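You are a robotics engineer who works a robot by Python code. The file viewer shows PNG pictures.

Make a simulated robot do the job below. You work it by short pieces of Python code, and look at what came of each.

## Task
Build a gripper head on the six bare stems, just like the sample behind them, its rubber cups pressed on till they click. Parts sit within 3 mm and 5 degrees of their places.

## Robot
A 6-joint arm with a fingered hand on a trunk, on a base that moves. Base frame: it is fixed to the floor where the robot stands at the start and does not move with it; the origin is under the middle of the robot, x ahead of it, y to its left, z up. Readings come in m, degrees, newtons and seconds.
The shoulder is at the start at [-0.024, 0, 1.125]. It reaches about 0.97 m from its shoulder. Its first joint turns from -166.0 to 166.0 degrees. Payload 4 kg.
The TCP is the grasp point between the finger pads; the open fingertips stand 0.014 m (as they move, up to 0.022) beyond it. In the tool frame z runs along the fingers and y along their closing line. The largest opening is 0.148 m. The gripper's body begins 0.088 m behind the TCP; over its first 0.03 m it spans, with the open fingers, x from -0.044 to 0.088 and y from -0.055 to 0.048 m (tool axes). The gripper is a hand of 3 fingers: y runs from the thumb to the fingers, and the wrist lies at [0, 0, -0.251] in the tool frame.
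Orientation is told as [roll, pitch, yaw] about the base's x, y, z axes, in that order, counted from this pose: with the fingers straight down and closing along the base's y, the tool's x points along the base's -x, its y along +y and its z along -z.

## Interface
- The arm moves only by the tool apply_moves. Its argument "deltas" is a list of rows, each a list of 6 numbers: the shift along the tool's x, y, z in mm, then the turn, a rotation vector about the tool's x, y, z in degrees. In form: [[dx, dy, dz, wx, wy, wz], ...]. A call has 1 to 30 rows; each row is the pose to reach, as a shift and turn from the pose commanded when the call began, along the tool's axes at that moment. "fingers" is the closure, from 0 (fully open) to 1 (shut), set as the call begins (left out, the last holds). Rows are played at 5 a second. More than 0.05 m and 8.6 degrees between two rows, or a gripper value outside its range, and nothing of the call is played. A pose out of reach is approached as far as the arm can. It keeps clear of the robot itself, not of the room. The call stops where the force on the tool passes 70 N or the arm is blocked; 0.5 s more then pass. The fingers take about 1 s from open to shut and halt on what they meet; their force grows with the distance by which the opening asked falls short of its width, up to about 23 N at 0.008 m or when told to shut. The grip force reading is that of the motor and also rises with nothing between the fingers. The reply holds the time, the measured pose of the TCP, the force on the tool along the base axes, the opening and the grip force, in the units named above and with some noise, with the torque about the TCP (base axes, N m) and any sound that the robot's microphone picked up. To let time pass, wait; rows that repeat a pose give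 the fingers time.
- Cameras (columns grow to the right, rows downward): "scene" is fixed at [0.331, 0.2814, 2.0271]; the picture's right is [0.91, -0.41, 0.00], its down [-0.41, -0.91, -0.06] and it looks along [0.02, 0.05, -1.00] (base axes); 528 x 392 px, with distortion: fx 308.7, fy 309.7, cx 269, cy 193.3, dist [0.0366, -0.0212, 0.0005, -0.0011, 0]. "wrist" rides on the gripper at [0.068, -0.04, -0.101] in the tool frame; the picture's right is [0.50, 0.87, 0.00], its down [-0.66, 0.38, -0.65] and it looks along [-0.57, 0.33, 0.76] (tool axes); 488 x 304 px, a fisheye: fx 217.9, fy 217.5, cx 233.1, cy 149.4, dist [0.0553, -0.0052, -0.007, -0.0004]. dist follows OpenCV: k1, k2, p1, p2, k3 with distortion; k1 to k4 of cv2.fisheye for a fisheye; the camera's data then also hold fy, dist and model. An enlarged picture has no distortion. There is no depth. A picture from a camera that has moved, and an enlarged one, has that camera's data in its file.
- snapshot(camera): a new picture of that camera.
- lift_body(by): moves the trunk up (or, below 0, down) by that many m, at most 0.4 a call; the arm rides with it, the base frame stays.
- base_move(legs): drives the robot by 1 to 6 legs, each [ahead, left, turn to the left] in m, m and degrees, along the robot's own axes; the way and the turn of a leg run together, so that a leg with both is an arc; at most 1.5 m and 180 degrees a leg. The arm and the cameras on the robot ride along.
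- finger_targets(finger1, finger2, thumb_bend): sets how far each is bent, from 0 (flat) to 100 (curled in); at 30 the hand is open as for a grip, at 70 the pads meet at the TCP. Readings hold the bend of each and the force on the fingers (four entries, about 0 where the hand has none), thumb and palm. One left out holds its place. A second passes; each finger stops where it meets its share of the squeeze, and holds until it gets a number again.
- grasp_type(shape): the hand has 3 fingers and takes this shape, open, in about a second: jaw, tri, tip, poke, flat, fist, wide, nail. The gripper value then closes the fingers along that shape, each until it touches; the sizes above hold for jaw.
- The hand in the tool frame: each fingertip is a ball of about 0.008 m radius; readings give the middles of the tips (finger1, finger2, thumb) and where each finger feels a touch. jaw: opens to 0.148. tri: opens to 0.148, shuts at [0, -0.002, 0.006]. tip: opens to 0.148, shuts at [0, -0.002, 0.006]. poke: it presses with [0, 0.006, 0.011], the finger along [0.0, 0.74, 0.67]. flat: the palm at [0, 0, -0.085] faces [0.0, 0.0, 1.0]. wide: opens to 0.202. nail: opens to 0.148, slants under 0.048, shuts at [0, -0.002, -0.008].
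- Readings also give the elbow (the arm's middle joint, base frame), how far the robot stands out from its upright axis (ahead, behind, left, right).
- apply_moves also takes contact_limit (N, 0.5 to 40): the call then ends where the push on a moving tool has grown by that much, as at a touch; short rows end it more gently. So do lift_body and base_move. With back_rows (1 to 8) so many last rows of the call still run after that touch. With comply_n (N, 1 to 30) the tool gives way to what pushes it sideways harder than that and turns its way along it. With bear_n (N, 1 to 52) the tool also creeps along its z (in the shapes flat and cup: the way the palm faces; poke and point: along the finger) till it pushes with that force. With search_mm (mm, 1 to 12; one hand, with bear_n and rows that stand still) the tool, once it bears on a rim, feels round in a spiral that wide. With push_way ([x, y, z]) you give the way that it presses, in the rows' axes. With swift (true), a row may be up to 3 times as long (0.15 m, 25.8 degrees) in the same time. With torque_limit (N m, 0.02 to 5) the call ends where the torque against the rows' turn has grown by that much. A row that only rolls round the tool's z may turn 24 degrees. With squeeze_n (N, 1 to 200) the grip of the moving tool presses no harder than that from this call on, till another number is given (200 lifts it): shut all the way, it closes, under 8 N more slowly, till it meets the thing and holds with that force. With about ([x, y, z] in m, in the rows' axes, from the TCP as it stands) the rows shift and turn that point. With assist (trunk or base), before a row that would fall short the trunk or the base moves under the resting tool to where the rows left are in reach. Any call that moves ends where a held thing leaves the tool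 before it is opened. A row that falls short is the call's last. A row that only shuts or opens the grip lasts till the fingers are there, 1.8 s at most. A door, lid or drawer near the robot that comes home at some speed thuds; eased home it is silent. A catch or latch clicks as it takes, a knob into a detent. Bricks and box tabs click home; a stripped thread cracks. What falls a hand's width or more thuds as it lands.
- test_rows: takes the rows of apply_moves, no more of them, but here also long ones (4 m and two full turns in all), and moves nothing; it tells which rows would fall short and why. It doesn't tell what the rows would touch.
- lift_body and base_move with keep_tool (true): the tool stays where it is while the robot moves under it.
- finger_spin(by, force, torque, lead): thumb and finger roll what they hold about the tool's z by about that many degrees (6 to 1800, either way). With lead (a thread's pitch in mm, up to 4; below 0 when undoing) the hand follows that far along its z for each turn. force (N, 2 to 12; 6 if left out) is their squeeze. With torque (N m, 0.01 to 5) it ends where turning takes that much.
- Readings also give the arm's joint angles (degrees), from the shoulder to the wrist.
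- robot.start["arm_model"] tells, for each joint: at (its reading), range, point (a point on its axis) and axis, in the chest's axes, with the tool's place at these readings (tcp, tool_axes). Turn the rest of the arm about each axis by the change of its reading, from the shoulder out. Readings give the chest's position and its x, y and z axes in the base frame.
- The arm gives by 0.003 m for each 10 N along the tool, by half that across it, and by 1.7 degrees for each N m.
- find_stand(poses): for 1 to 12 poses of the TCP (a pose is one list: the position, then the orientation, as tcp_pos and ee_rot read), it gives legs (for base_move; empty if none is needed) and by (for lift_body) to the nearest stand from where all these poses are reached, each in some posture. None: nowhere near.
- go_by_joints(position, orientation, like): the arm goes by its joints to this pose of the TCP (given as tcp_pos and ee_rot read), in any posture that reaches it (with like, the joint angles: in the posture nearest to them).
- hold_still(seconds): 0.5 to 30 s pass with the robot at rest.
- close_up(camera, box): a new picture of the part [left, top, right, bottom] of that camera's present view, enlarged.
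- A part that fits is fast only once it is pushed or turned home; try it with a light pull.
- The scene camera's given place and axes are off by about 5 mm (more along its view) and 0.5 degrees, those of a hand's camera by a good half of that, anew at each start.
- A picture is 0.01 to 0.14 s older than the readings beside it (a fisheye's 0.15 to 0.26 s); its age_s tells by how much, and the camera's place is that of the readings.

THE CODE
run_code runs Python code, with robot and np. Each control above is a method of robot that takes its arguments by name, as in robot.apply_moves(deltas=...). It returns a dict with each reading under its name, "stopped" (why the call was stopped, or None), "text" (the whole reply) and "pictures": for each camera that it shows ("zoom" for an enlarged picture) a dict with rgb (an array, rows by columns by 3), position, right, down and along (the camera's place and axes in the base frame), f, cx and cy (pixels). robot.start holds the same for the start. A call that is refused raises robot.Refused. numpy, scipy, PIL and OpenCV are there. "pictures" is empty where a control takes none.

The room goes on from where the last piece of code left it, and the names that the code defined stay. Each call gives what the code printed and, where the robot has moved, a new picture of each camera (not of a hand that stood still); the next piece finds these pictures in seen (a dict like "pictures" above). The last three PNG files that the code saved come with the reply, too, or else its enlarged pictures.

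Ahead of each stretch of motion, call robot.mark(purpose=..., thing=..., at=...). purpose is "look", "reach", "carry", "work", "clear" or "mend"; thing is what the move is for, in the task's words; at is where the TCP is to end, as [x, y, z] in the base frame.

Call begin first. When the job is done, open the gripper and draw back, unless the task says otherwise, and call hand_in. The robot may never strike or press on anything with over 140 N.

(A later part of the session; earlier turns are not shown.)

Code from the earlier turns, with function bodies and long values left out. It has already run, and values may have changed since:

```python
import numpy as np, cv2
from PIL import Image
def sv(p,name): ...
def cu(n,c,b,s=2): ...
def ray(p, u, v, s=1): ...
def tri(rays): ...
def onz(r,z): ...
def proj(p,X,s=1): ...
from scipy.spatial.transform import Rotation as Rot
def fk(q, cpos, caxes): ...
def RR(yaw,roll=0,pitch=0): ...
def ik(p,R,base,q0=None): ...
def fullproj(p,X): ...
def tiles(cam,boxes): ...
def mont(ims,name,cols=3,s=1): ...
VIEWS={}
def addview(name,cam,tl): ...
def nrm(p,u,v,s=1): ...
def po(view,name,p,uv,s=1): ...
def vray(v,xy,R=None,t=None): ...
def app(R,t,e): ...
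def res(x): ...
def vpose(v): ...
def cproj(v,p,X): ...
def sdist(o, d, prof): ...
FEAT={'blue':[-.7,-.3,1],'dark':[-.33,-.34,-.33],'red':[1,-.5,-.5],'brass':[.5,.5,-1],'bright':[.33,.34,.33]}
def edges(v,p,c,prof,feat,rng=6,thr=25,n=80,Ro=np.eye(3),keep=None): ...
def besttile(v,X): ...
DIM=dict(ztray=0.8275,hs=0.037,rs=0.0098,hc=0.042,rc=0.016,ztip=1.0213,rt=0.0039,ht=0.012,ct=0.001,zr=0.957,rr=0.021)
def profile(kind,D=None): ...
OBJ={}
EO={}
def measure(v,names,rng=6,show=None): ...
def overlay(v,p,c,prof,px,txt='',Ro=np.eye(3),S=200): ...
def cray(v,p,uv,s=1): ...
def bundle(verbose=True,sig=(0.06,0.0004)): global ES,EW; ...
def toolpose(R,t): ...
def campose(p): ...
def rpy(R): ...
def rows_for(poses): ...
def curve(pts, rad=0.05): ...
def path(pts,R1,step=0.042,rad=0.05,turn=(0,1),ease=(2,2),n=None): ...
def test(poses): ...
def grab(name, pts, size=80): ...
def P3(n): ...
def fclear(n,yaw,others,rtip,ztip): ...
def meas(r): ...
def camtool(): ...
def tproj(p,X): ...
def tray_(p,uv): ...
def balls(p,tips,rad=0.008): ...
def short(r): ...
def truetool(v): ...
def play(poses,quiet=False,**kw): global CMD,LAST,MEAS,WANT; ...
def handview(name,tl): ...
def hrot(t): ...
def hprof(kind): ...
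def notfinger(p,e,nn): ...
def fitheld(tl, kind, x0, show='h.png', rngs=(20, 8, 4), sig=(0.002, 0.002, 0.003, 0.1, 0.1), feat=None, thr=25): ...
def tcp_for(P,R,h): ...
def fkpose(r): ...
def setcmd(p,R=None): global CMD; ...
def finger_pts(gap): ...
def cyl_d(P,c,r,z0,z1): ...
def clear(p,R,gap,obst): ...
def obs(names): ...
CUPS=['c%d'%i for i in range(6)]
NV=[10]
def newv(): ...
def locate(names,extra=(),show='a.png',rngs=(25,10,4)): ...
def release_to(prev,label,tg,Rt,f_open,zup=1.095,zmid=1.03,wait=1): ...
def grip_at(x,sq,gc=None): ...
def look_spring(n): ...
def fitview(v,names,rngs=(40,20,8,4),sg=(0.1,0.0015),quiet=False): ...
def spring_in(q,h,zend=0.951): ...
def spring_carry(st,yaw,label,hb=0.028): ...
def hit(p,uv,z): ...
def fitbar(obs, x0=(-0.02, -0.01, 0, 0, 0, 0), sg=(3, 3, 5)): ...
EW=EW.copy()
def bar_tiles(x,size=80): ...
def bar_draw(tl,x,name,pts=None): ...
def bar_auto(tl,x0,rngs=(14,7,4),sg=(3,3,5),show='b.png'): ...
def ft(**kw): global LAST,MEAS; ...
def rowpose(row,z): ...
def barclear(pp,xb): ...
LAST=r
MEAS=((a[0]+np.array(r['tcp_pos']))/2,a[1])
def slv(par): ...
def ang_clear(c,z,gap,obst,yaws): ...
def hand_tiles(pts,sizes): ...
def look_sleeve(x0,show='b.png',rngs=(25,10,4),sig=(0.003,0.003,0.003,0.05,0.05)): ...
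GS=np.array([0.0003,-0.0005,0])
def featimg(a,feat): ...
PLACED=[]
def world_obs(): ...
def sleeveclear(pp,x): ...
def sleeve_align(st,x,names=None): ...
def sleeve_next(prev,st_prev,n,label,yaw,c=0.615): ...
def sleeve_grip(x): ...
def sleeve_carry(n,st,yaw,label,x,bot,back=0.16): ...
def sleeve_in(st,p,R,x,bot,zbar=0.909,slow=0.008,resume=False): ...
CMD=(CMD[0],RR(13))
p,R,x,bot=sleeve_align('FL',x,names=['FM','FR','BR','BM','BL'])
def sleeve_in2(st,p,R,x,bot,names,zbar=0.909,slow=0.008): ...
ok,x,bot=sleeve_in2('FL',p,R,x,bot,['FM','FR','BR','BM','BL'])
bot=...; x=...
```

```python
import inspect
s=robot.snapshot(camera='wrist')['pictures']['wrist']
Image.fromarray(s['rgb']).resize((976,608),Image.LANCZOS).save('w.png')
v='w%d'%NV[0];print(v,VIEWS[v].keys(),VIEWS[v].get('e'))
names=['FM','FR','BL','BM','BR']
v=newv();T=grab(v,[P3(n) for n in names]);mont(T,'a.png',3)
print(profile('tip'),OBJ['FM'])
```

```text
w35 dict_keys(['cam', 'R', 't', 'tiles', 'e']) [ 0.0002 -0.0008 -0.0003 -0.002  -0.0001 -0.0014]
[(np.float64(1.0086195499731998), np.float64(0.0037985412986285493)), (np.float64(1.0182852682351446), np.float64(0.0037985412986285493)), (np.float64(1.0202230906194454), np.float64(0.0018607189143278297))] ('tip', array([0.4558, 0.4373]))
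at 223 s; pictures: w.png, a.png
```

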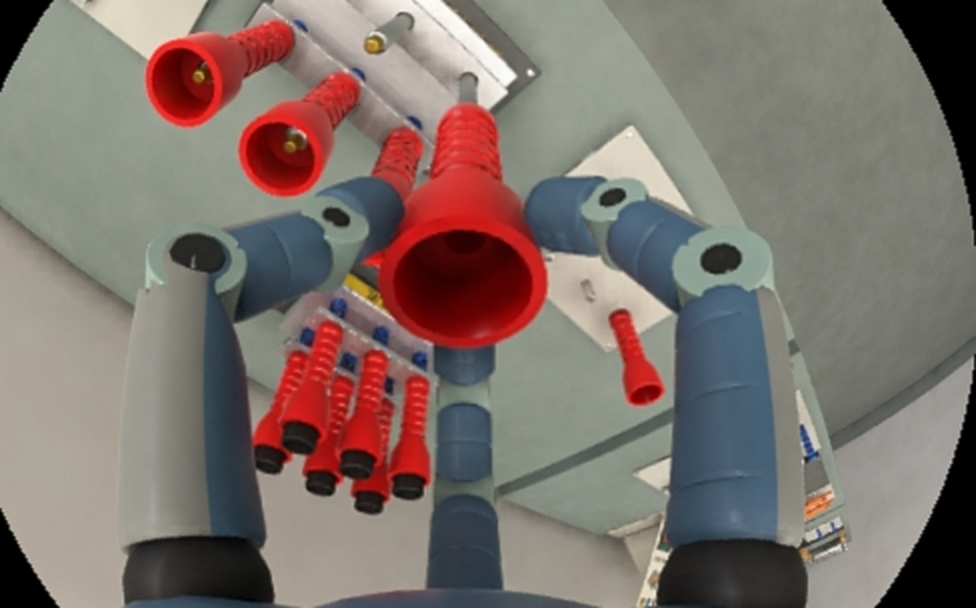

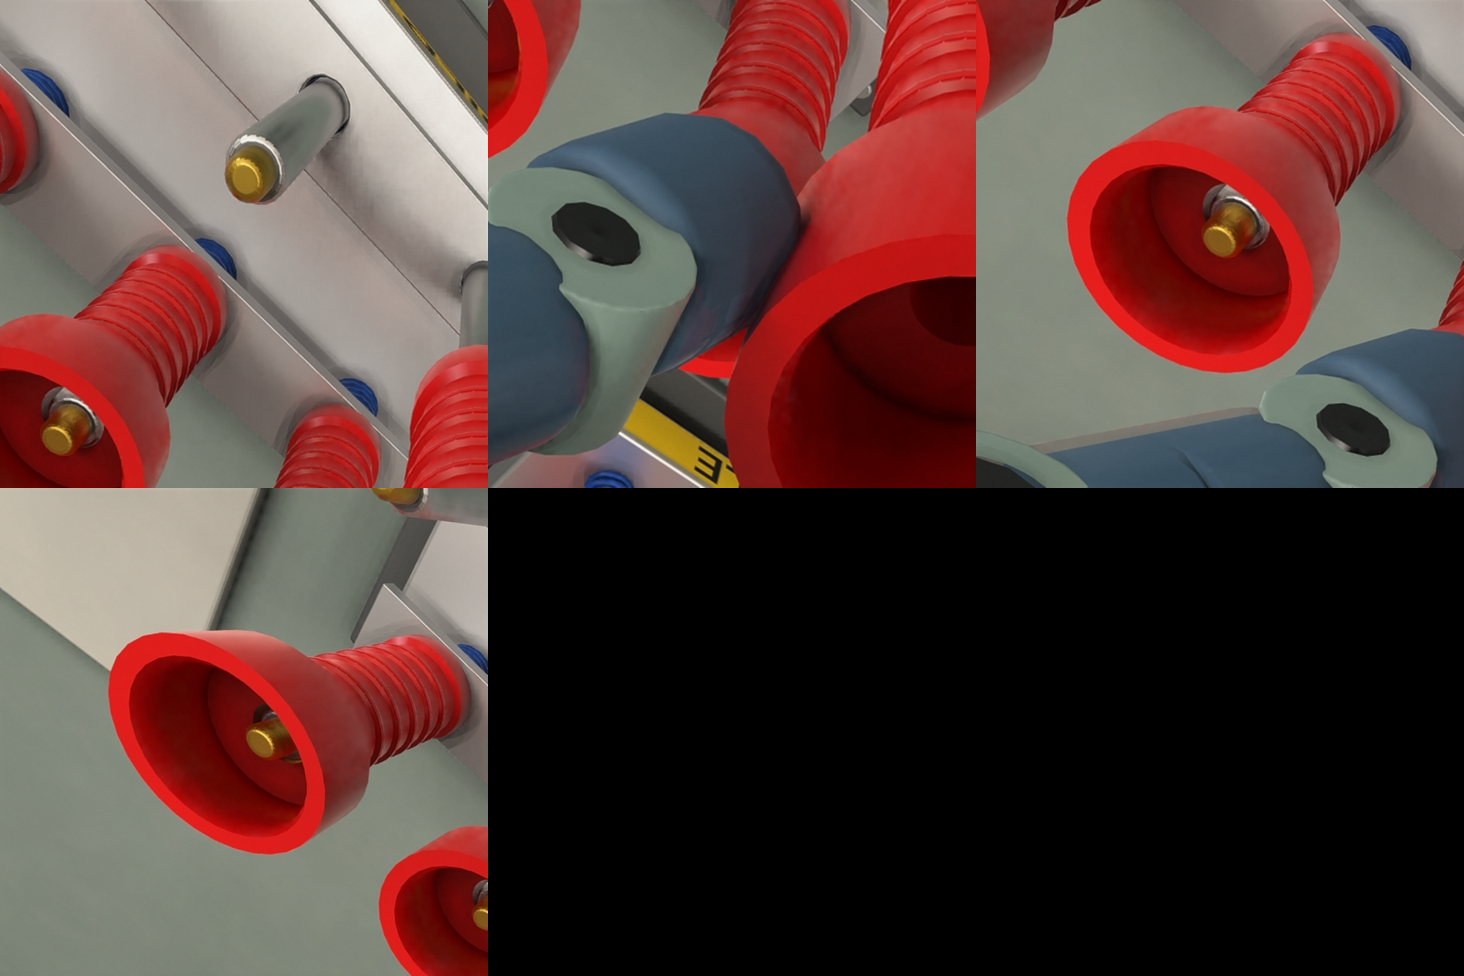

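```python
FEAT['brass']=[0,1,-1]
def locate(names,extra=(),show='a.png',rngs=(20,10,4),sh=(0.0005,0.003,-0.0005)):
    v=newv();T=grab(v,list(extra)+[P3(n) for n in names])
    Rb,tb=app(VIEWS[v]['R'],VIEWS[v]['t'],EW)
    VIEWS[v]['e']=np.r_[0,0,0,Rb.T@np.array(sh)]
    fitview(v,names,rngs=rngs,sg=(0.1,0.003));measure(v,names,rng=4,show=show)
    p,R=truetool(v);print(' true',p,rpy(R).round(2),'vs cmd',((p-CMD[0])*1000).round(1),'vs fk',((p-fkpose(LAST)[0])*1000).round(1),'seen',[n for n in names if (v,n) in EO])
    return v,T,p,R
p,R,x,bot=sleeve_align('FL',x,['FM','BM','BR'])
```

```text
w37 [-0.04  0.02  0.04] base shift mm [1.16 4.09 1.94] med 0.23
 true [0.4426 0.4975 1.1305] [-0.04 -0.36 28.07] vs cmd [0.6 0.5 0.1] vs fk [0.9 3.2 0.8] seen ['FM', 'BM', 'BR']
sleeve top [ 0.1  -0.65 -9.26] bottom [  0.39   0.96 116.17] tilt [-0.74  0.13] n 197 med 0.29
 correction mm [-0.6 -0.5  0. ] top-bottom mm [ 0.3 -1.6] height over tip -0.0059
at 223 s; pictures: a.png, b.png
```

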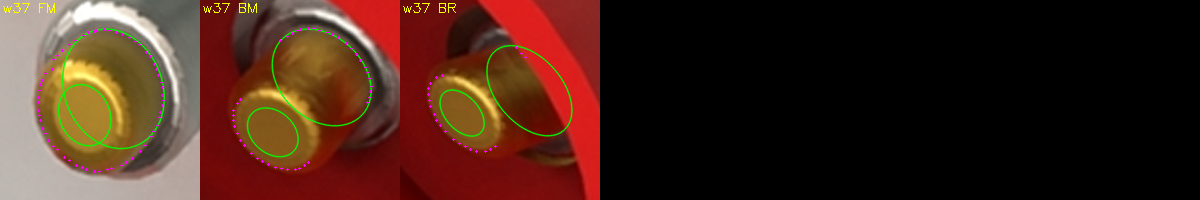

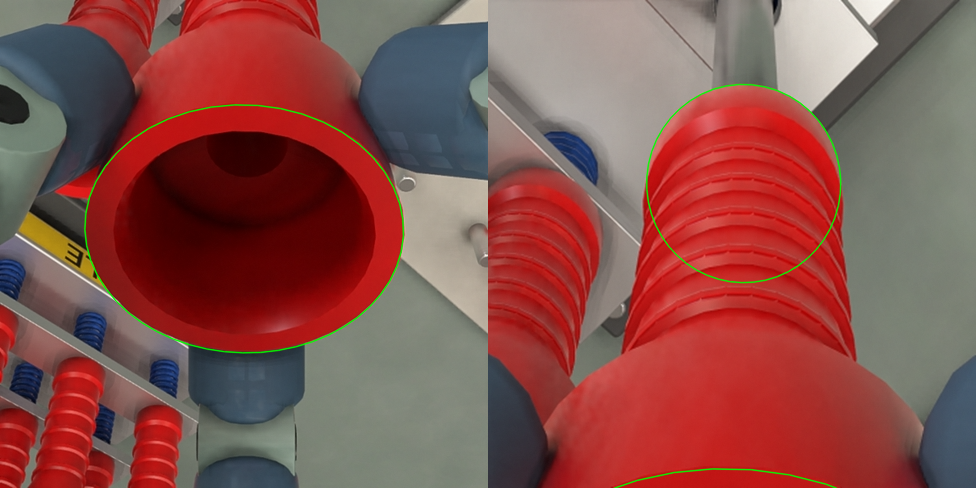

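```python
def sleeve_fin(st,p,R,x,bot,zbar=0.909,slow=0.008):
    yaw=rpy(CMD[1])[2];c=np.r_[OBJ[st][1],0]
    setcmd(p);B=p+R@bot;Tp=p+R@(x[:3]+[0,0,0.03]);d=np.r_[(c-B)[:2],0]
    if np.linalg.norm(d)>0.003: return False
    q=p+d;q2=p+np.r_[(c-(Tp*.7+B*.3))[:2],0]
    r=play([(q+[0,0,-k],CMD[1]) for k in (0.002,0.006,0.013)],contact_limit=4)
    if r['stopped']: return False
    zend=zbar+(p-B)[2]
    r=play(path([[*q2[:2],zend+slow]],CMD[1],step=0.024,ease=(1,2)))
    if r['stopped']: return False
    r=play([(np.r_[q2[:2],zend+k],CMD[1]) for k in np.arange(slow-0.004,-0.0101,-0.004)],contact_limit=3)
    print(' bottom z at stop (readings)',MEAS[0][2]-(p-B)[2])
    setcmd(np.r_[q2[:2],MEAS[0][2]],R=RR(yaw))
    return abs(MEAS[0][2]-bot[2]-0.910)<0.003
robot.mark(purpose='carry',thing='fourth red sleeve',at=[0.442,0.497,1.027])
print(sleeve_fin('FL',p,R,x,bot))
```

```text
t 224.4 stop None | tcp [0.443  0.4942 1.1175] [ 0.07 -0.48 28.16] err mm [ 1.  -2.8 -0.1] F [0.5, 0.0, -0.2] T [0.03, -0.02, 0.01] gap 0.0412 grip 8.4 ff [6.3, 6.4, 0.0, 0.0, 6.7, 0.1]
  >> touch: [[0.0175, 0.0113, 0.0051], [-0.0188, 0.01, 0.0046], [0.0002, -0.0216, 0.0055]]
t 225.8 stop None | tcp [0.4421 0.4947 1.0337] [ 0.02 -0.33 28.07] err mm [ 0.5 -3.3  0.5] F [-0.4, 0.2, -1.7] T [-0.02, -0.02, -0.03] gap 0.0418 grip 7.6 ff [6.0, 6.3, 0.0, 0.0, 6.5, 0.0]
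  >> touch: [[0.0187, 0.0113, 0.0045], [-0.0192, 0.0098, 0.0049], [0.0008, -0.0222, 0.0046]]
t 227.0 stop stopped in row 4: the force on the tool changed by as much as was asked; the commanded pose now lies on the row's line, as far along as the tool got | tcp [0.443  0.4947 1.0262] [-0.05 -0.3  28.08] err mm [ 1.3 -3.3  9.1] F [-1.7, 0.8, -0.1] T [0.01, 0.04, 0.05] gap 0.0425 grip 8.0 ff [6.6, 6.6, 0.1, 0.1, 6.3, 0.0]
  >> touch: [[0.0196, 0.0106, 0.0069], [-0.0186, 0.0114, 0.0048], [0.0001, -0.0218, 0.0051]] / stopped in row 4: the force on the tool changed by as much as was asked; the commanded pose now lies on the row's line, as far along as the tool got
 bottom z at stop (readings) 0.9100757892425537
True
at 227 s; pictures: scene, wrist
```

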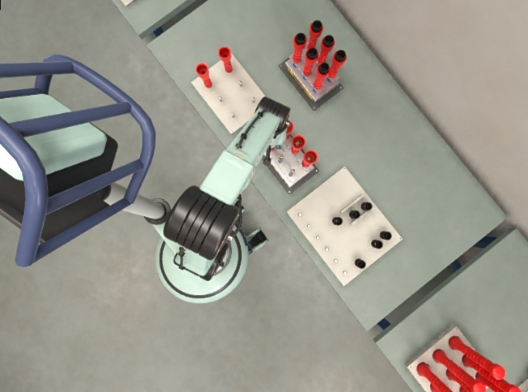

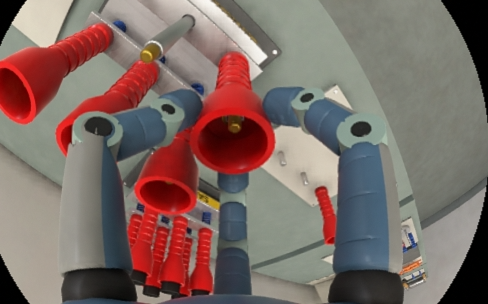

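```python
r,x,bot=sleeve_next('fourth red sleeve','FL','r5','fifth red sleeve',25)
```

```text
t 228.0 stop None | tcp [0.4439 0.4952 1.025 ] [ 0.05 -0.42 28.09] err mm [ 2.2 -2.8 -1.3] F [0.0, -0.6, 0.2] T [0.0, 0.01, 0.02] gap 0.0579 grip 0.2 ff [0.1, 0.0, 0.0, 0.1, 0.0, 0.1]
  >> mean force: [-0.76, 0.59, -0.09]
[7, 26, 36, 41, 63, 88, 116, 147, 127, 114, 95, 70, 38, 12, 6, 6]
t 231.6 stop None | tcp [0.4343 0.8623 0.9468] [-0.2  -0.25 24.99] err mm [ 0.6 -3.5 -0.4] F [0.4, 0.0, -0.3] T [0.02, 0.02, -0.01] gap 0.0576 grip 0.0 ff [0.0, 0.0, 0.1, 0.1, 0.1, 0.0]
sleeve top [ 1.28 -0.9  -5.8 ] bottom [  1.97  -0.83 119.64] tilt [-0.03  0.32] n 243 med 0.58
at 232 s; pictures: scene, wrist, a.png
```

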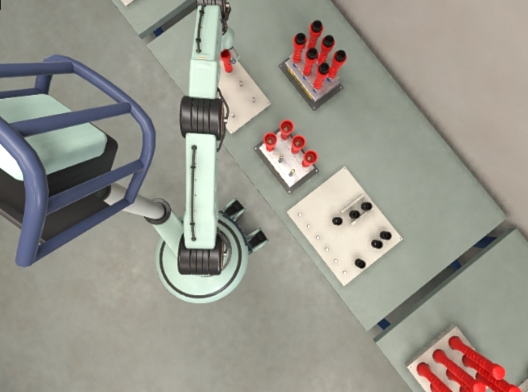

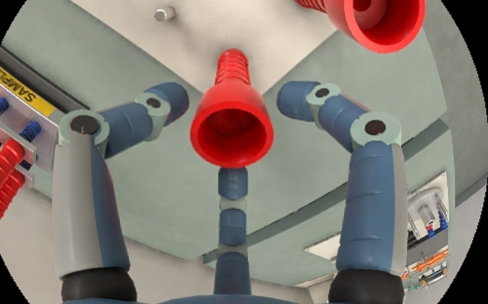

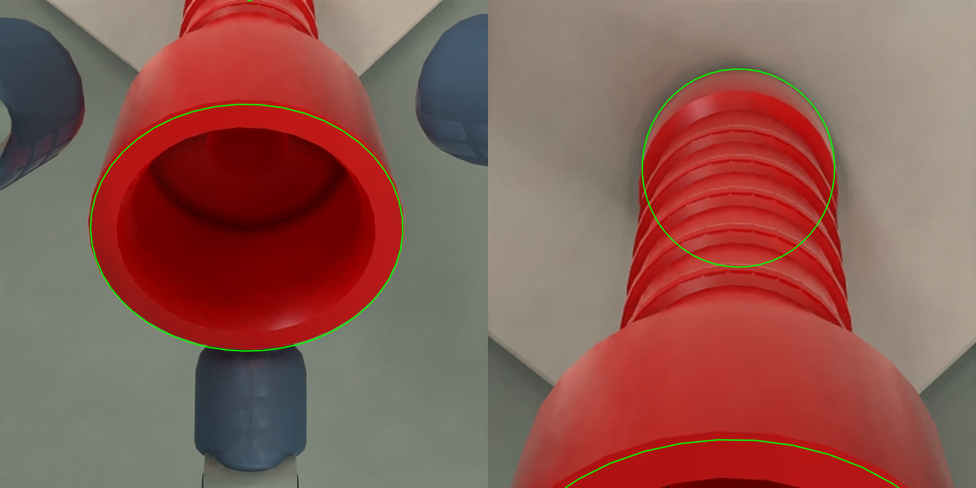

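```python
x,bot=sleeve_grip(x)
r=sleeve_carry('r5','FM',28,'fifth red sleeve',x,bot,back=0.23)
p,R,x,bot=sleeve_align('FM',x,['FR','BR','BM','FM'])
```

```text
t 232.9 stop None | tcp [0.4349 0.8632 0.9476] [-0.21 -0.31 24.95] err mm [ 1.2 -2.7  0.3] F [-0.2, 0.4, 0.8] T [0.01, -0.01, 0.01] gap 0.0432 grip 5.1 ff [0.3, 1.0, 0.0, 0.0, 0.2, 0.0]
  >> mean force: [-0.22, -0.18, -0.03] / touch: [[0.0194, 0.0122, 0.005], [-0.0162, 0.0091, 0.0063], -]
Traceback (most recent call last):
  File "code107", line 2, in <module>
    x,bot=sleeve_grip(x)
          ~~~~~~~~~~~^^^
  File "code92", line 20, in sleeve_grip
    assert min(r['finger forces'][i] for i in (0,1,4))>2
           ^^^^^^^^^^^^^^^^^^^^^^^^^^^^^^^^^^^^^^^^^^^^^
AssertionError
at 233 s; pictures: scene, wrist
```

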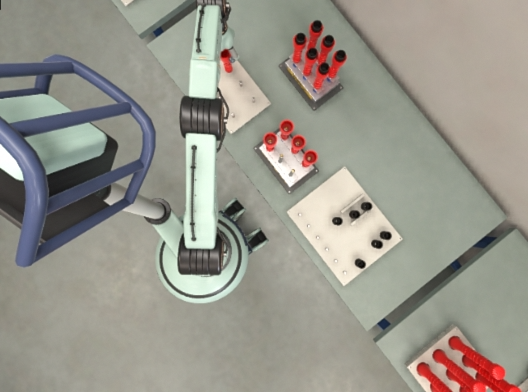

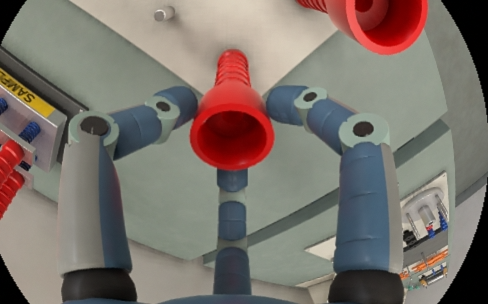

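```python
s=robot.snapshot(camera='wrist');print(s['text'][:900])
x,bot=look_sleeve(np.r_[GS[:2],-0.008,0,0])
```

```text
taken
sleeve top [ 1.51 -1.   -7.75] bottom [  2.1   -0.89 117.69] tilt [-0.05  0.27] n 227 med 0.36
at 233 s; pictures: b.png
```

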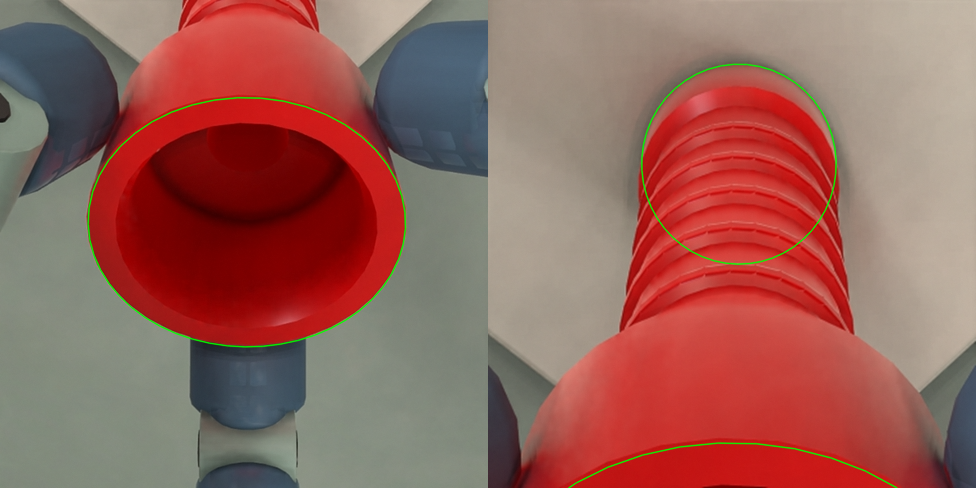

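```python
r=sleeve_carry('r5','FM',28,'fifth red sleeve',x,bot,back=0.23)
p,R,x,bot=sleeve_align('FM',x,['FR','BR','BM'])
```

```text
[55, 56, 60, 60, 67, 81, 105, 133, 159, 130, 100, 66, 37, 28, 28, 25, 23, 14]
t 237.0 stop None | tcp [0.4578 0.4353 1.1508] [ 0.09 -0.11 28.25] err mm [ 0.5 -3.9 -1.1] F [-0.5, 0.5, -0.9] T [0.01, 0.02, 0.01] gap 0.0423 grip 8.0 ff [6.6, 5.9, 0.1, 0.1, 5.8, 0.0]
  >> touch: [[0.0195, 0.0107, 0.0062], [-0.017, 0.0106, 0.0049], [0.0004, -0.0239, 0.0044]]
w38 [-0.    0.02  0.  ] base shift mm [2.09 2.67 0.25] med 0.18
 true [0.4587 0.4384 1.1508] [ 0.1  -0.02 28.21] vs cmd [ 1.4 -0.7 -1.1] vs fk [ 0.6  3.8 -1.2] seen ['FR', 'BR']
sleeve top [ 2.74 -2.17 -8.83] bottom [  1.9    0.3  116.58] tilt [-1.13 -0.38] n 171 med 0.21
 correction mm [-1.  -0.6  0. ] top-bottom mm [ 0.5 -2.8] height over tip 0.014
at 237 s; pictures: scene, wrist, a.png, b.png
```

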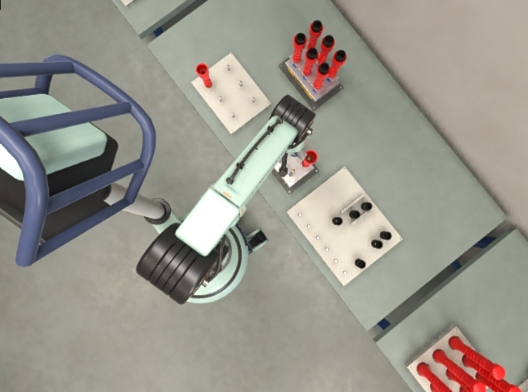

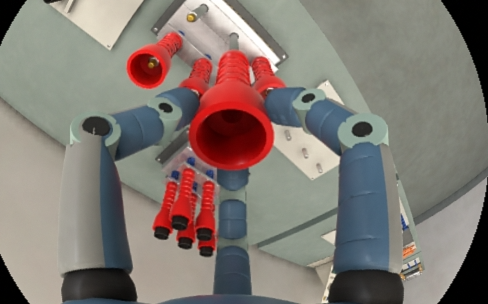

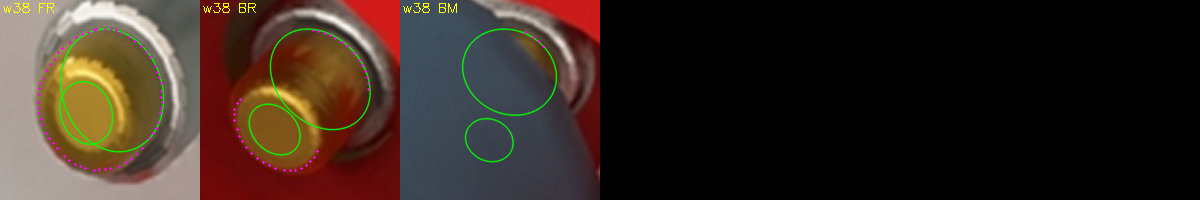

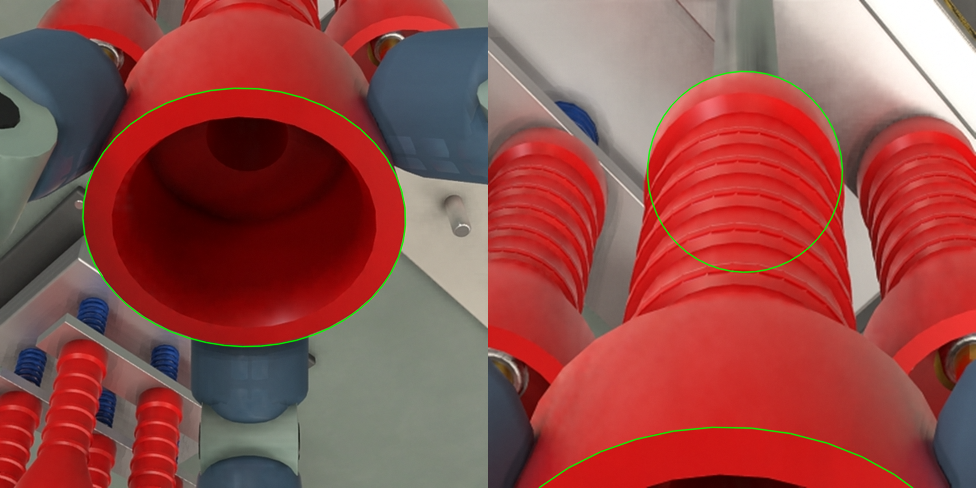

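```python
robot.mark(purpose='carry',thing='fifth red sleeve',at=[0.456,0.438,1.027])
ok,x,bot=sleeve_in2('FM',p,R,x,bot,['FR','BR']);print(ok)
```

```text
t 238.3 stop None | tcp [0.4565 0.4343 1.1315] [ 0.02 -0.19 28.23] err mm [-1.2 -3.5  0.7] F [-0.3, 0.5, -0.8] T [-0.02, 0.0, 0.04] gap 0.0424 grip 7.5 ff [6.9, 6.0, 0.0, 0.1, 6.0, 0.1]
  >> touch: [[0.0188, 0.0106, 0.0064], [-0.0173, 0.0101, 0.0051], [-0.0002, -0.0229, 0.0049]]
w39 [-0.    0.01  0.02] base shift mm [ 1.89  3.05 -0.28] med 0.18
 true [0.4578 0.4377 1.1309] [ 0.06 -0.07 28.14] vs cmd [ 0.1 -0.1  0.1] vs fk [ 1.2  4.  -0.8] seen ['FR', 'BR']
sleeve top [ 2.58 -2.08 -8.77] bottom [  1.91   0.32 116.65] tilt [-1.1  -0.31] n 173 med 0.23
 correction mm [-0.2  0.1  0. ] top-bottom mm [ 0.5 -2.6] height over tip -0.0059
t 239.5 stop stopped in row 3: the force on the tool changed by as much as was asked; the commanded pose now lies on the row's line, as far along as the tool got | tcp [0.4574 0.4345 1.1263] [ 0.   -0.19 28.26] err mm [-0.2 -3.3  8.4] F [0.1, 0.5, 1.2] T [-0.03, 0.02, 0.02] gap 0.0426 grip 7.9 ff [6.8, 6.2, 0.0, 0.0, 6.8, 0.0]
  >> touch: [[0.0194, 0.0118, 0.0055], [-0.0167, 0.0087, 0.0049], [0.0004, -0.0233, 0.0056]] / stopped in row 3: the force on the tool changed by as much as was asked; the commanded pose now lies on the row's line, as far along as the tool got
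False
at 240 s; pictures: scene, wrist, a.png, b.png
```

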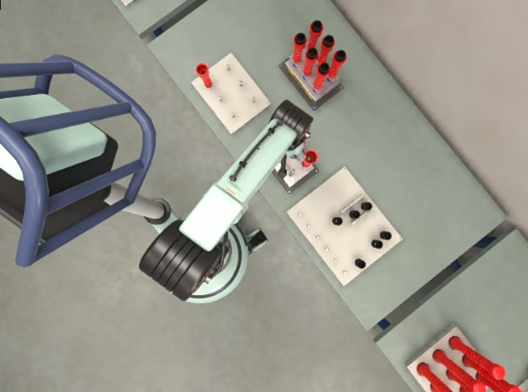

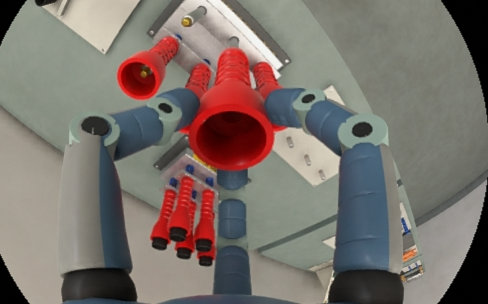

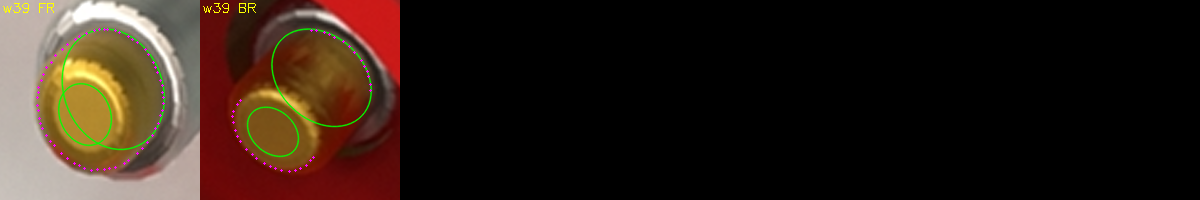

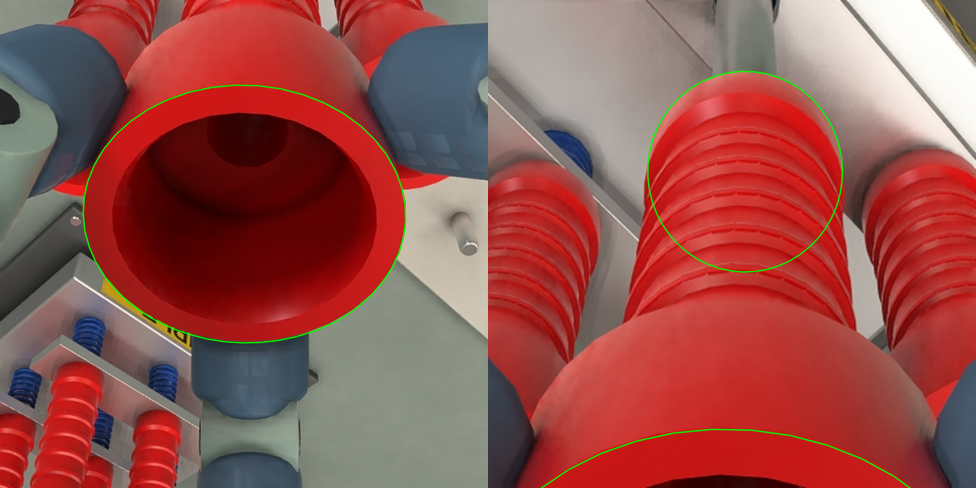

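```python
p,R,x,bot=sleeve_align('FM',x,['FR','BR'])
print(R@np.array([0.068,-0.04,0]))
```

```text
w40 [-0.   -0.01  0.03] base shift mm [ 1.42  2.84 -0.36] med 0.2
 true [0.4579 0.4377 1.1264] [ 0.02 -0.07 28.2 ] vs cmd [0.6 3.2 0.1] vs fk [ 1.   3.6 -1. ] seen ['FR', 'BR']
sleeve top [ 2.16 -1.77 -9.18] bottom [  3.89  -1.47 116.25] tilt [-0.14  0.79] n 171 med 0.25
 correction mm [0.5 2.7 0. ] top-bottom mm [1.6 0.4] height over tip -0.01
[-0.041  -0.0674 -0.0001]
at 240 s; pictures: a.png, b.png
```

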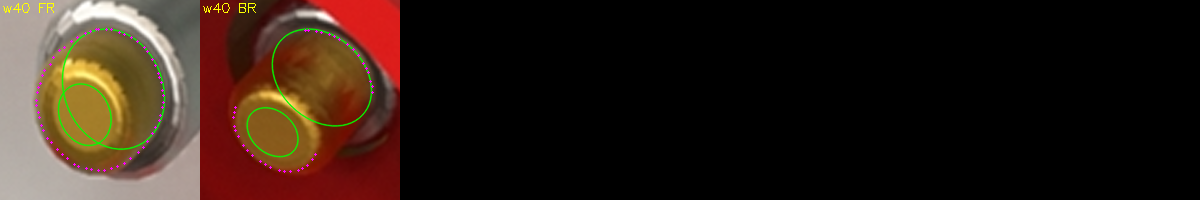

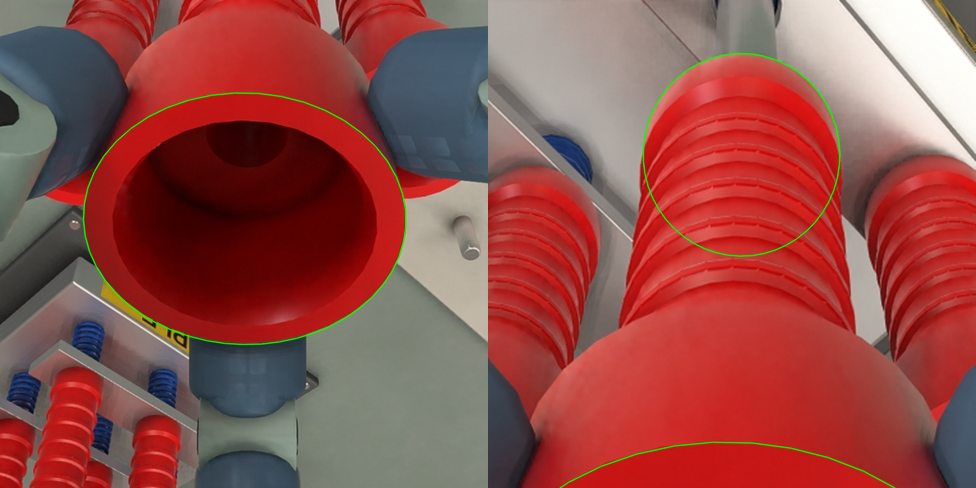

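```python
robot.mark(purpose='mend',thing='fifth red sleeve',at=[0.458,0.440,1.027])
ok=sleeve_in('FM',p-np.array([0,-0.0003,0])*0,R,x,bot,resume=True);print(ok)
```

```text
t 240.8 stop None | tcp [0.4572 0.4377 1.1193] [-0.01 -0.16 28.2 ] err mm [-1.3 -2.7  0.8] F [0.0, 0.5, -0.6] T [0.0, -0.02, -0.01] gap 0.0423 grip 8.0 ff [6.0, 5.8, 0.1, 0.1, 6.1, 0.0]
  >> touch: [[0.0182, 0.0119, 0.0056], [-0.0173, 0.0096, 0.0042], [0.0003, -0.0226, 0.0045]]
t 242.2 stop None | tcp [0.4574 0.4366 1.0333] [ 0.04 -0.15 28.25] err mm [ 0.  -3.4  0. ] F [-0.2, -0.9, -1.4] T [0.03, -0.03, 0.0] gap 0.042 grip 7.6 ff [6.0, 5.6, 0.0, 0.1, 5.9, 0.2]
  >> touch: [[0.0204, 0.0112, 0.0068], [-0.017, 0.0092, 0.005], [0.0003, -0.0225, 0.0058]]
t 243.4 stop stopped in row 4: the force on the tool changed by as much as was asked; the commanded pose now lies on the row's line, as far along as the tool got | tcp [0.457  0.4368 1.0267] [ 0.   -0.27 28.24] err mm [-0.3 -3.3  9.5] F [-0.5, -0.5, 0.8] T [-0.05, -0.01, -0.04] gap 0.0423 grip 7.9 ff [6.2, 6.4, 0.1, 0.1, 6.1, 0.1]
  >> touch: [[0.0194, 0.0106, 0.0065], [-0.0177, 0.0102, 0.0059], [-0.0002, -0.0232, 0.005]] / stopped in row 4: the force on the tool changed by as much as was asked; the commanded pose now lies on the row's line, as far along as the tool got
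 bottom z at stop (readings) 0.9104888890396425
True
at 243 s; pictures: scene, wrist
```

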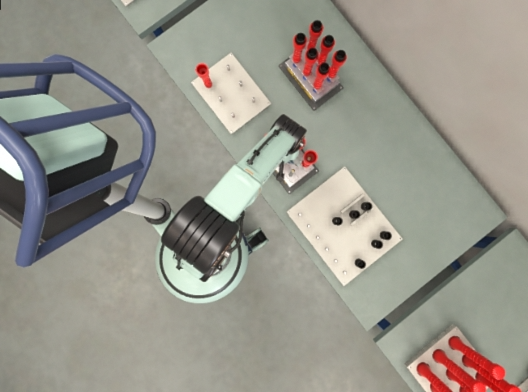

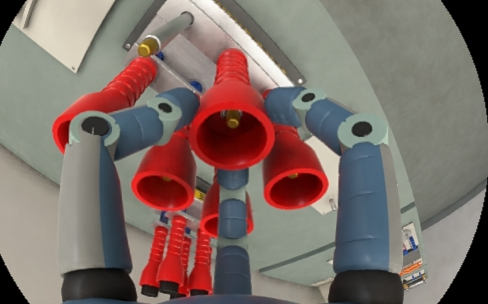

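```python
r,x,bot=sleeve_next('fifth red sleeve','FM','r2','sixth red sleeve',28)
```

```text
t 244.4 stop None | tcp [0.4569 0.4367 1.0266] [ 0.01 -0.22 28.24] err mm [-0.4 -3.4 -0.1] F [0.0, 0.3, -0.4] T [0.0, -0.01, -0.01] gap 0.0585 grip 0.0 ff [0.0, 0.0, 0.1, 0.0, 0.0, 0.0]
  >> mean force: [-0.06, 0.18, 0.53]
[5, 25, 37, 36, 36, 41, 63, 91, 121, 146, 127, 113, 93, 68, 36, 12, 6, 6]
t 248.5 stop None | tcp [0.3375 0.8417 0.9474] [-0.05 -0.36 27.78] err mm [ 1.6 -1.8  0.2] F [0.0, 0.2, -0.1] T [0.01, -0.01, 0.01] gap 0.0585 grip 0.0 ff [0.0, 0.0, 0.1, 0.0, 0.0, 0.0]
sleeve top [ 1.68 -2.91 -6.67] bottom [  2.7   -2.96 118.77] tilt [0.02 0.47] n 245 med 0.6
at 248 s; pictures: scene, wrist, a.png
```

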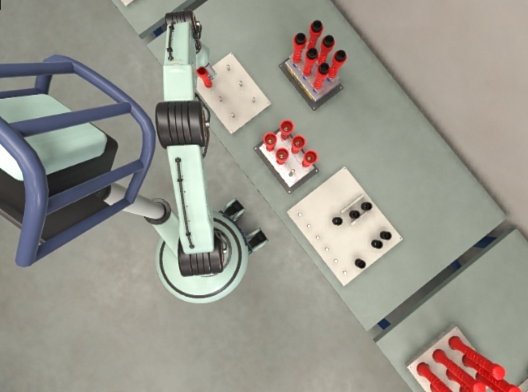

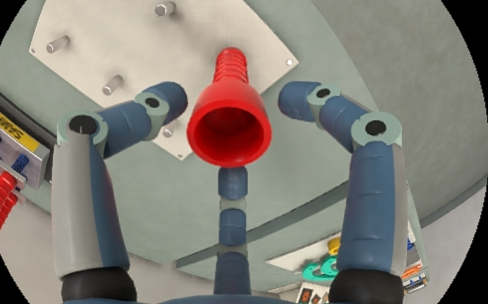

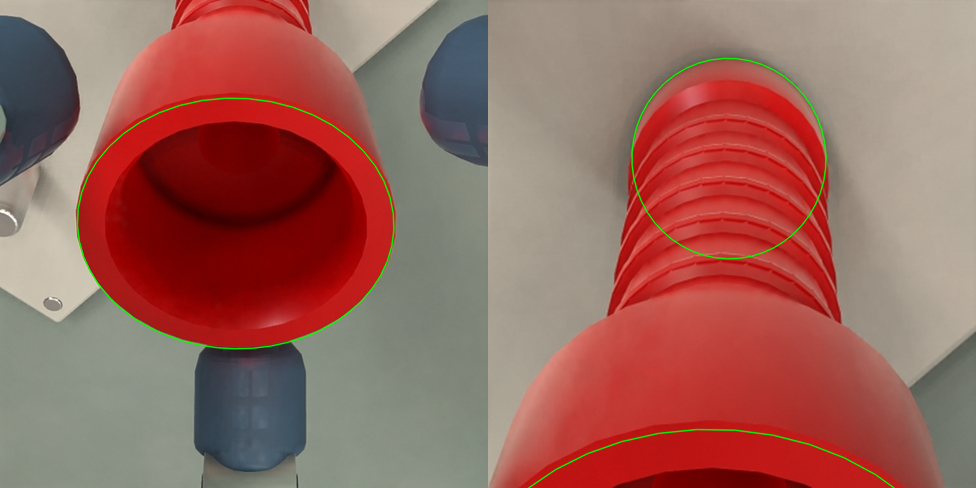

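```python
x[:2]+=[0.0004,-0.0002]
x,bot=sleeve_grip(x)
r=sleeve_carry('r2','FR',28,'sixth red sleeve',x,bot,back=0.27)
p,R,x,bot=sleeve_align('FR',x,['FR','FM','BR','FL'])
```

```text
t 250.1 stop None | tcp [0.3369 0.8384 0.9472] [-0.07 -0.4  27.69] err mm [ 1.3 -1.9 -0.1] F [0.8, -0.4, 0.2] T [-0.02, 0.02, -0.01] gap 0.0419 grip 8.2 ff [6.0, 5.5, 0.1, 0.1, 5.5, 0.1]
  >> mean force: [0.11, -0.01, 0.2] / touch: [[0.0187, 0.0103, 0.0059], [-0.0187, 0.0098, 0.0046], [0.0003, -0.0216, 0.0049]]
sleeve top [ 0.12 -0.76 -8.25] bottom [  1.52   0.26 117.18] tilt [-0.46  0.64] n 211 med 0.29
[303, 306, 301, 281, 254, 230, 204, 174, 144, 113, 80, 47, 28, 28, 28, 28, 25, 23, 14]
t 254.3 stop None | tcp [0.4698 0.3744 1.1521] [-0.01 -0.06 27.79] err mm [-1.5 -3.1  0.7] F [-0.1, 0.8, -0.9] T [0.05, -0.01, -0.03] gap 0.0423 grip 7.4 ff [5.9, 6.4, 0.0, 0.0, 6.6, 0.1]
  >> touch: [[0.0187, 0.0094, 0.0061], [-0.0188, 0.011, 0.0046], [-0.0005, -0.0214, 0.0047]]
Traceback (most recent call last):
  File "code90", line 24, in sleeve_align
    v,T,p,R=locate(names,show='a.png',rngs=(35,15,6,4))
            ~~~~~~^^^^^^^^^^^^^^^^^^^^^^^^^^^^^^^^^^^^^
  File "code104", line 7, in locate
    fitview(v,names,rngs=rngs,sg=(0.1,0.003));measure(v,names,rng=4,show=show)
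    ~~~~~~~^^^^^^^^^^^^^^^^^^^^^^^^^^^^^^^^^^
  File "code29", line 11, in fitview
    s=least_squares(f,VIEWS[v].get('e',np.zeros(6))+1e-7,x_scale=0.001);VIEWS[v]['e']=s.x
  File "code29", line 9, in f
    r=np.concatenate([sdist(t-np.r_[OBJ[n][1],0],np.c_[EO[(v,n)],np.ones(len(EO[(v,n)]))]@R.T,profile(OBJ[n][0])) for n in ks])/0.0002/fs
      ~~~~~~~~~~~~~~^^^^^^^^^^^^^^^^^^^^^^^^^^^^^^^^^^^^^^^^^^^^^^^^^^^^^^^^^^^^^^^^^^^^^^^^^^^^^^^^^^^^^^^^^^^^^^^^^^^^^^^^^^^
ValueError: need at least one array to concatenate
at 254 s; pictures: scene, wrist, b.png
```

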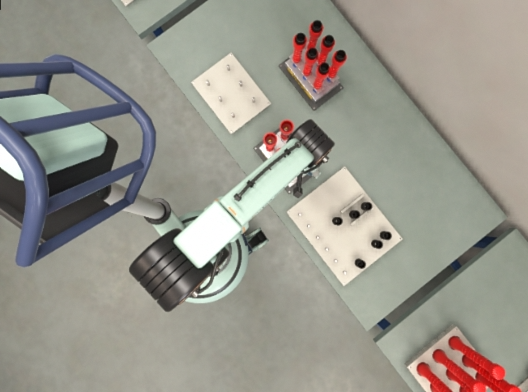

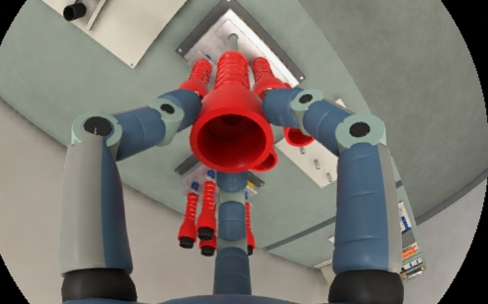

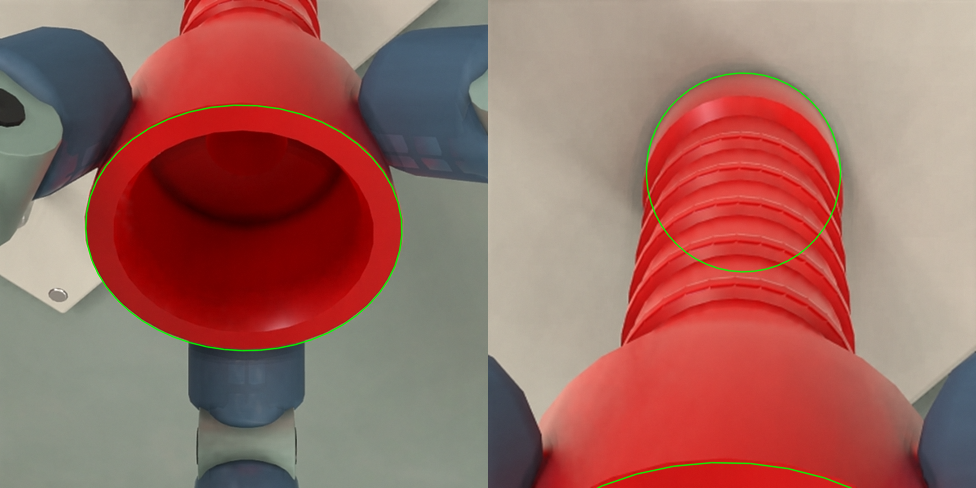

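```python
x,bot=look_sleeve(x)
pf,Rf=fkpose(LAST);print(pf,rpy(Rf),MEAS[0],rpy(MEAS[1]))
ps=[];Rs=[]
for i in range(6):
    s=robot.snapshot(camera='wrist');a,b=toolpose(*campose(s['pictures']['wrist']));ps.append(a);Rs.append(b)
pm=np.mean(ps,0);Rm=Rot.from_matrix(Rs).mean().as_matrix();print(pm,np.std(ps,0),rpy(Rm))
p=((pf+[0.0009,0.0037,-0.0006])+(pm+[0.0008,0.0032,0]))/2;R=Rot.from_matrix([Rm,Rf]).mean().as_matrix()
def overlay(p,R,center_world,size,circles,name):
    T=hand_tiles([R.T@(np.array(center_world)-p)],[size])[0]
    im=cv2.resize(T['rgb'],None,fx=2,fy=2,interpolation=cv2.INTER_CUBIC);an=np.linspace(0,2*np.pi,60)
    for c,rr in circles:
        P=np.array(c)+np.stack([rr*np.cos(an),rr*np.sin(an),0*an],1)
        q=(tproj(T,(P-p)@R)+0.5)*2-0.5;cv2.polylines(im,[np.round(q*16).astype(np.int32)],False,(0,255,0),1,cv2.LINE_AA,4)
    Image.fromarray(im).save(name);return T
c=OBJ['FR'][1]
T=overlay(p,R,[*c,0.93],60,[([*c,z],0.006) for z in (0.91,0.95,0.98,1.005)],'a.png')
```

```text
sleeve top [ 0.5  -0.69 -8.74] bottom [  0.8   -0.55 116.71] tilt [-0.06  0.13] n 158 med 0.17
[0.4697 0.3737 1.1522] [-0.0342 -0.1454 27.7953] [0.4698 0.3744 1.1521] [-0.0088 -0.0603 27.7914]
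[0.4693 0.3744 1.1522] [0. 0. 0.] [-0.0176 -0.0206 27.7827]
at 254 s; pictures: b.png, a.png
```

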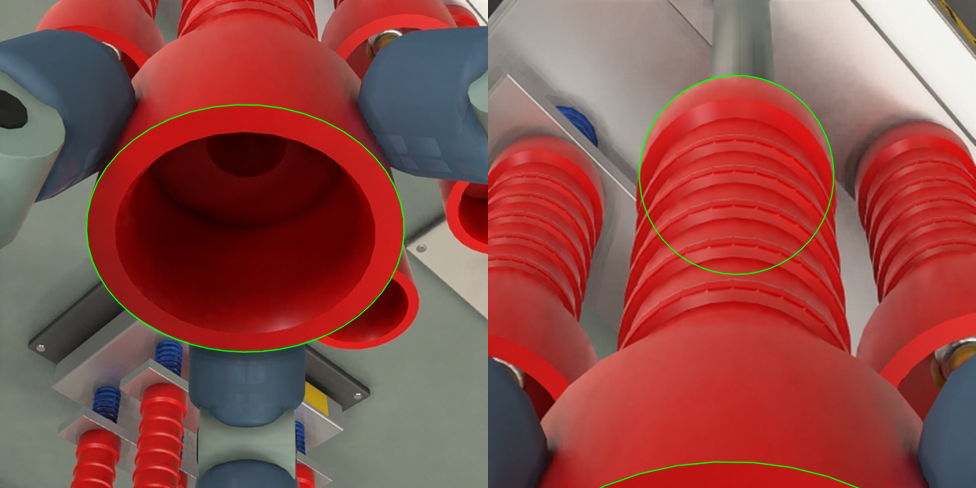

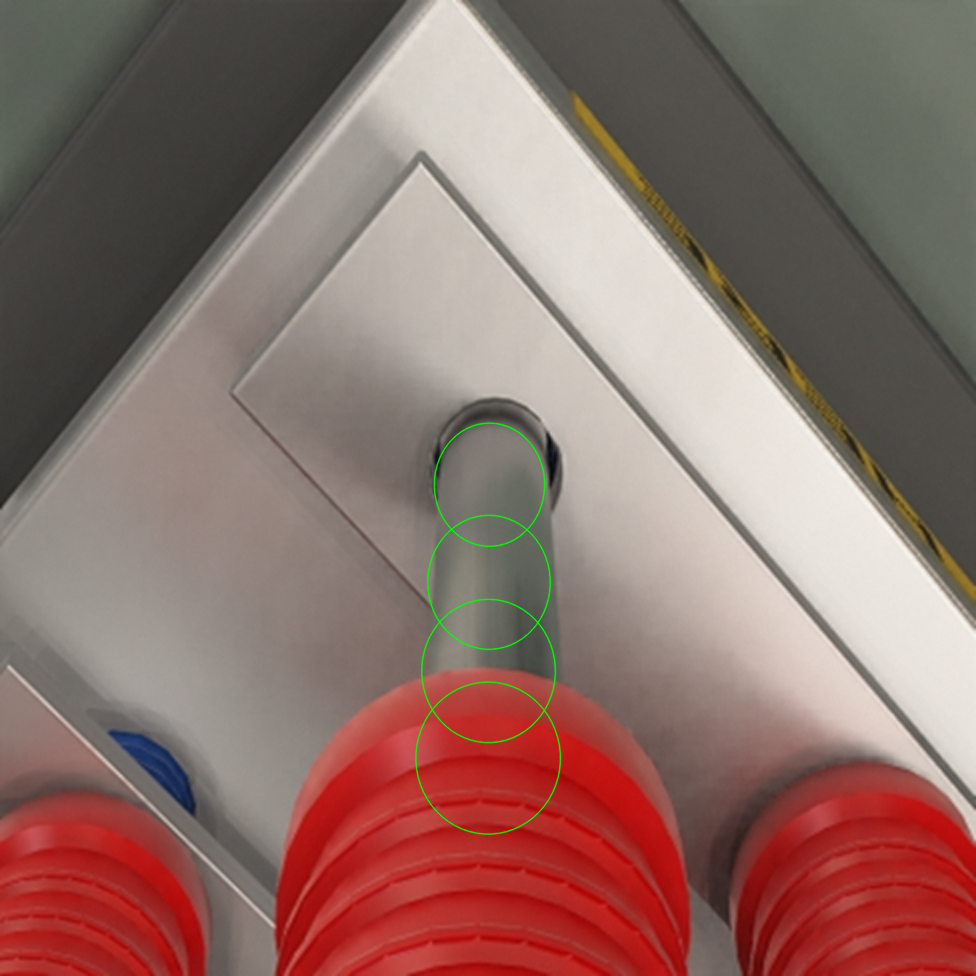

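```python
p=p-R@np.array([0.5,0.87,0])*0.0004-R@np.array([0.86,-0.5,0])*0.0003
B=p+R@bot;print((OBJ['FR'][1]-B[:2])*1000,B[2]-DIM['ztip'])
robot.mark(purpose='carry',thing='sixth red sleeve',at=[0.470,0.377,1.027])
ok=sleeve_in('FR',p,R,x,bot);print(ok)
```

```text
[-0.7032  0.267 ] 0.01498983719412017
t 256.0 stop None | tcp [0.4701 0.3744 1.1187] [-0.06 -0.08 27.71] err mm [-0.  -3.4 -0.2] F [-0.5, 1.0, -0.6] T [-0.02, 0.0, -0.01] gap 0.0423 grip 8.3 ff [6.0, 6.4, 0.0, 0.0, 6.5, 0.0]
  >> touch: [[0.0181, 0.0103, 0.0059], [-0.0191, 0.0114, 0.0051], [-0.0007, -0.0221, 0.0051]]
t 257.5 stop None | tcp [0.4697 0.3757 1.0322] [-0.14 -0.2  27.81] err mm [-0.3 -2.1 -1.5] F [0.3, -0.4, -1.1] T [-0.03, 0.02, -0.02] gap 0.042 grip 7.8 ff [6.1, 6.3, 0.0, 0.0, 6.6, 0.0]
  >> touch: [[0.0184, 0.0106, 0.0057], [-0.0189, 0.0118, 0.0041], [-0.0005, -0.0222, 0.0051]]
t 258.6 stop stopped in row 3: the force on the tool changed by as much as was asked; the commanded pose now lies on the row's line, as far along as the tool got | tcp [0.4702 0.3755 1.0269] [-0.09 -0.17 27.8 ] err mm [ 0.2 -2.3  9.2] F [-0.4, 0.0, 2.1] T [-0.02, 0.01, -0.03] gap 0.0425 grip 7.7 ff [6.1, 6.2, 0.0, 0.0, 6.9, 0.0]
  >> touch: [[0.0184, 0.0106, 0.0056], [-0.0192, 0.0097, 0.0047], [-0.0002, -0.0215, 0.0051]] / stopped in row 3: the force on the tool changed by as much as was asked; the commanded pose now lies on the row's line, as far along as the tool got
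 bottom z at stop (readings) 0.9102395215470287
True
at 259 s; pictures: scene, wrist
```

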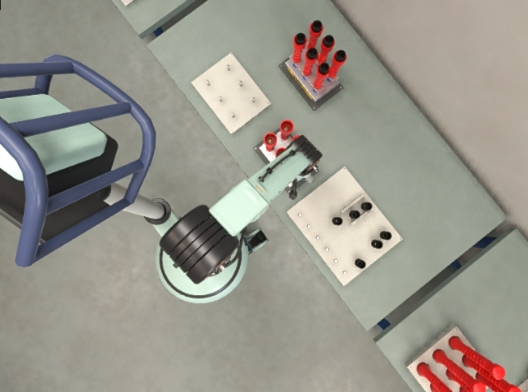

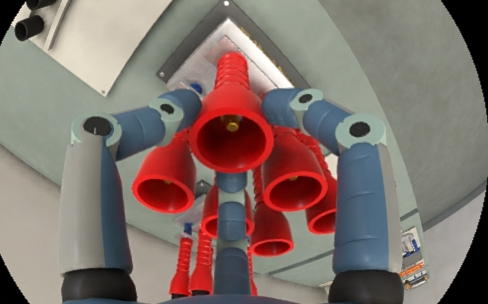

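```python
print(CUPS,profile('cup'),hprof('cup'))
ZC=DIM['ztray']+DIM['hc']
def cupclear(n,rest,gap=0.047):
    return {y:round(clear(np.r_[OBJ[n][1],ZC+0.002],RR(y),gap,obs([m for m in rest if m!=n]))*1000) for y in range(-70,51,10)}
rest=list(CUPS)
for n in ['c0','c1','c2','c5','c4','c3']:
    print(n,cupclear(n,rest,0.058 if n=='c0' else 0.047)) if len(rest)>1 else None
    rest.remove(n)
s=robot.snapshot(camera='scene');cu('a','scene',[300,170,410,290],2)
```

```text
['c0', 'c1', 'c2', 'c3', 'c4', 'c5'] [(np.float64(0.8277883972336207), np.float64(0.015935269261408657)), (np.float64(0.868257510237616), np.float64(0.015935269261408657))] [(np.float64(-0.04046911300399525), np.float64(0.015935269261408657)), (np.float64(0.0), np.float64(0.015935269261408657))]
c0 {-70: 17, -60: 10, -50: 5, -40: 1, -30: 1, -20: 4, -10: 9, 0: 16, 10: 23, 20: 31, 30: 32, 40: 25, 50: 17}
c1 {-70: 17, -60: 10, -50: 4, -40: -1, -30: -4, -20: -5, -10: -4, 0: 0, 10: 5, 20: 11, 30: 18, 40: 23, 50: 17}
c2 {-70: 75, -60: 83, -50: 87, -40: 79, -30: 72, -20: 66, -10: 62, 0: 59, 10: 58, 20: 60, 30: 64, 40: 69, 50: 75}
c5 {-70: 56, -60: 54, -50: 47, -40: 40, -30: 34, -20: 30, -10: 28, 0: 28, 10: 31, 20: 36, 30: 42, 40: 49, 50: 56}
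c4 {-70: 17, -60: 11, -50: 4, -40: -2, -30: -7, -20: -10, -10: -10, 0: -10, 10: -7, 20: -1, 30: 5, 40: 11, 50: 17}
at 259 s; pictures: a.png
```

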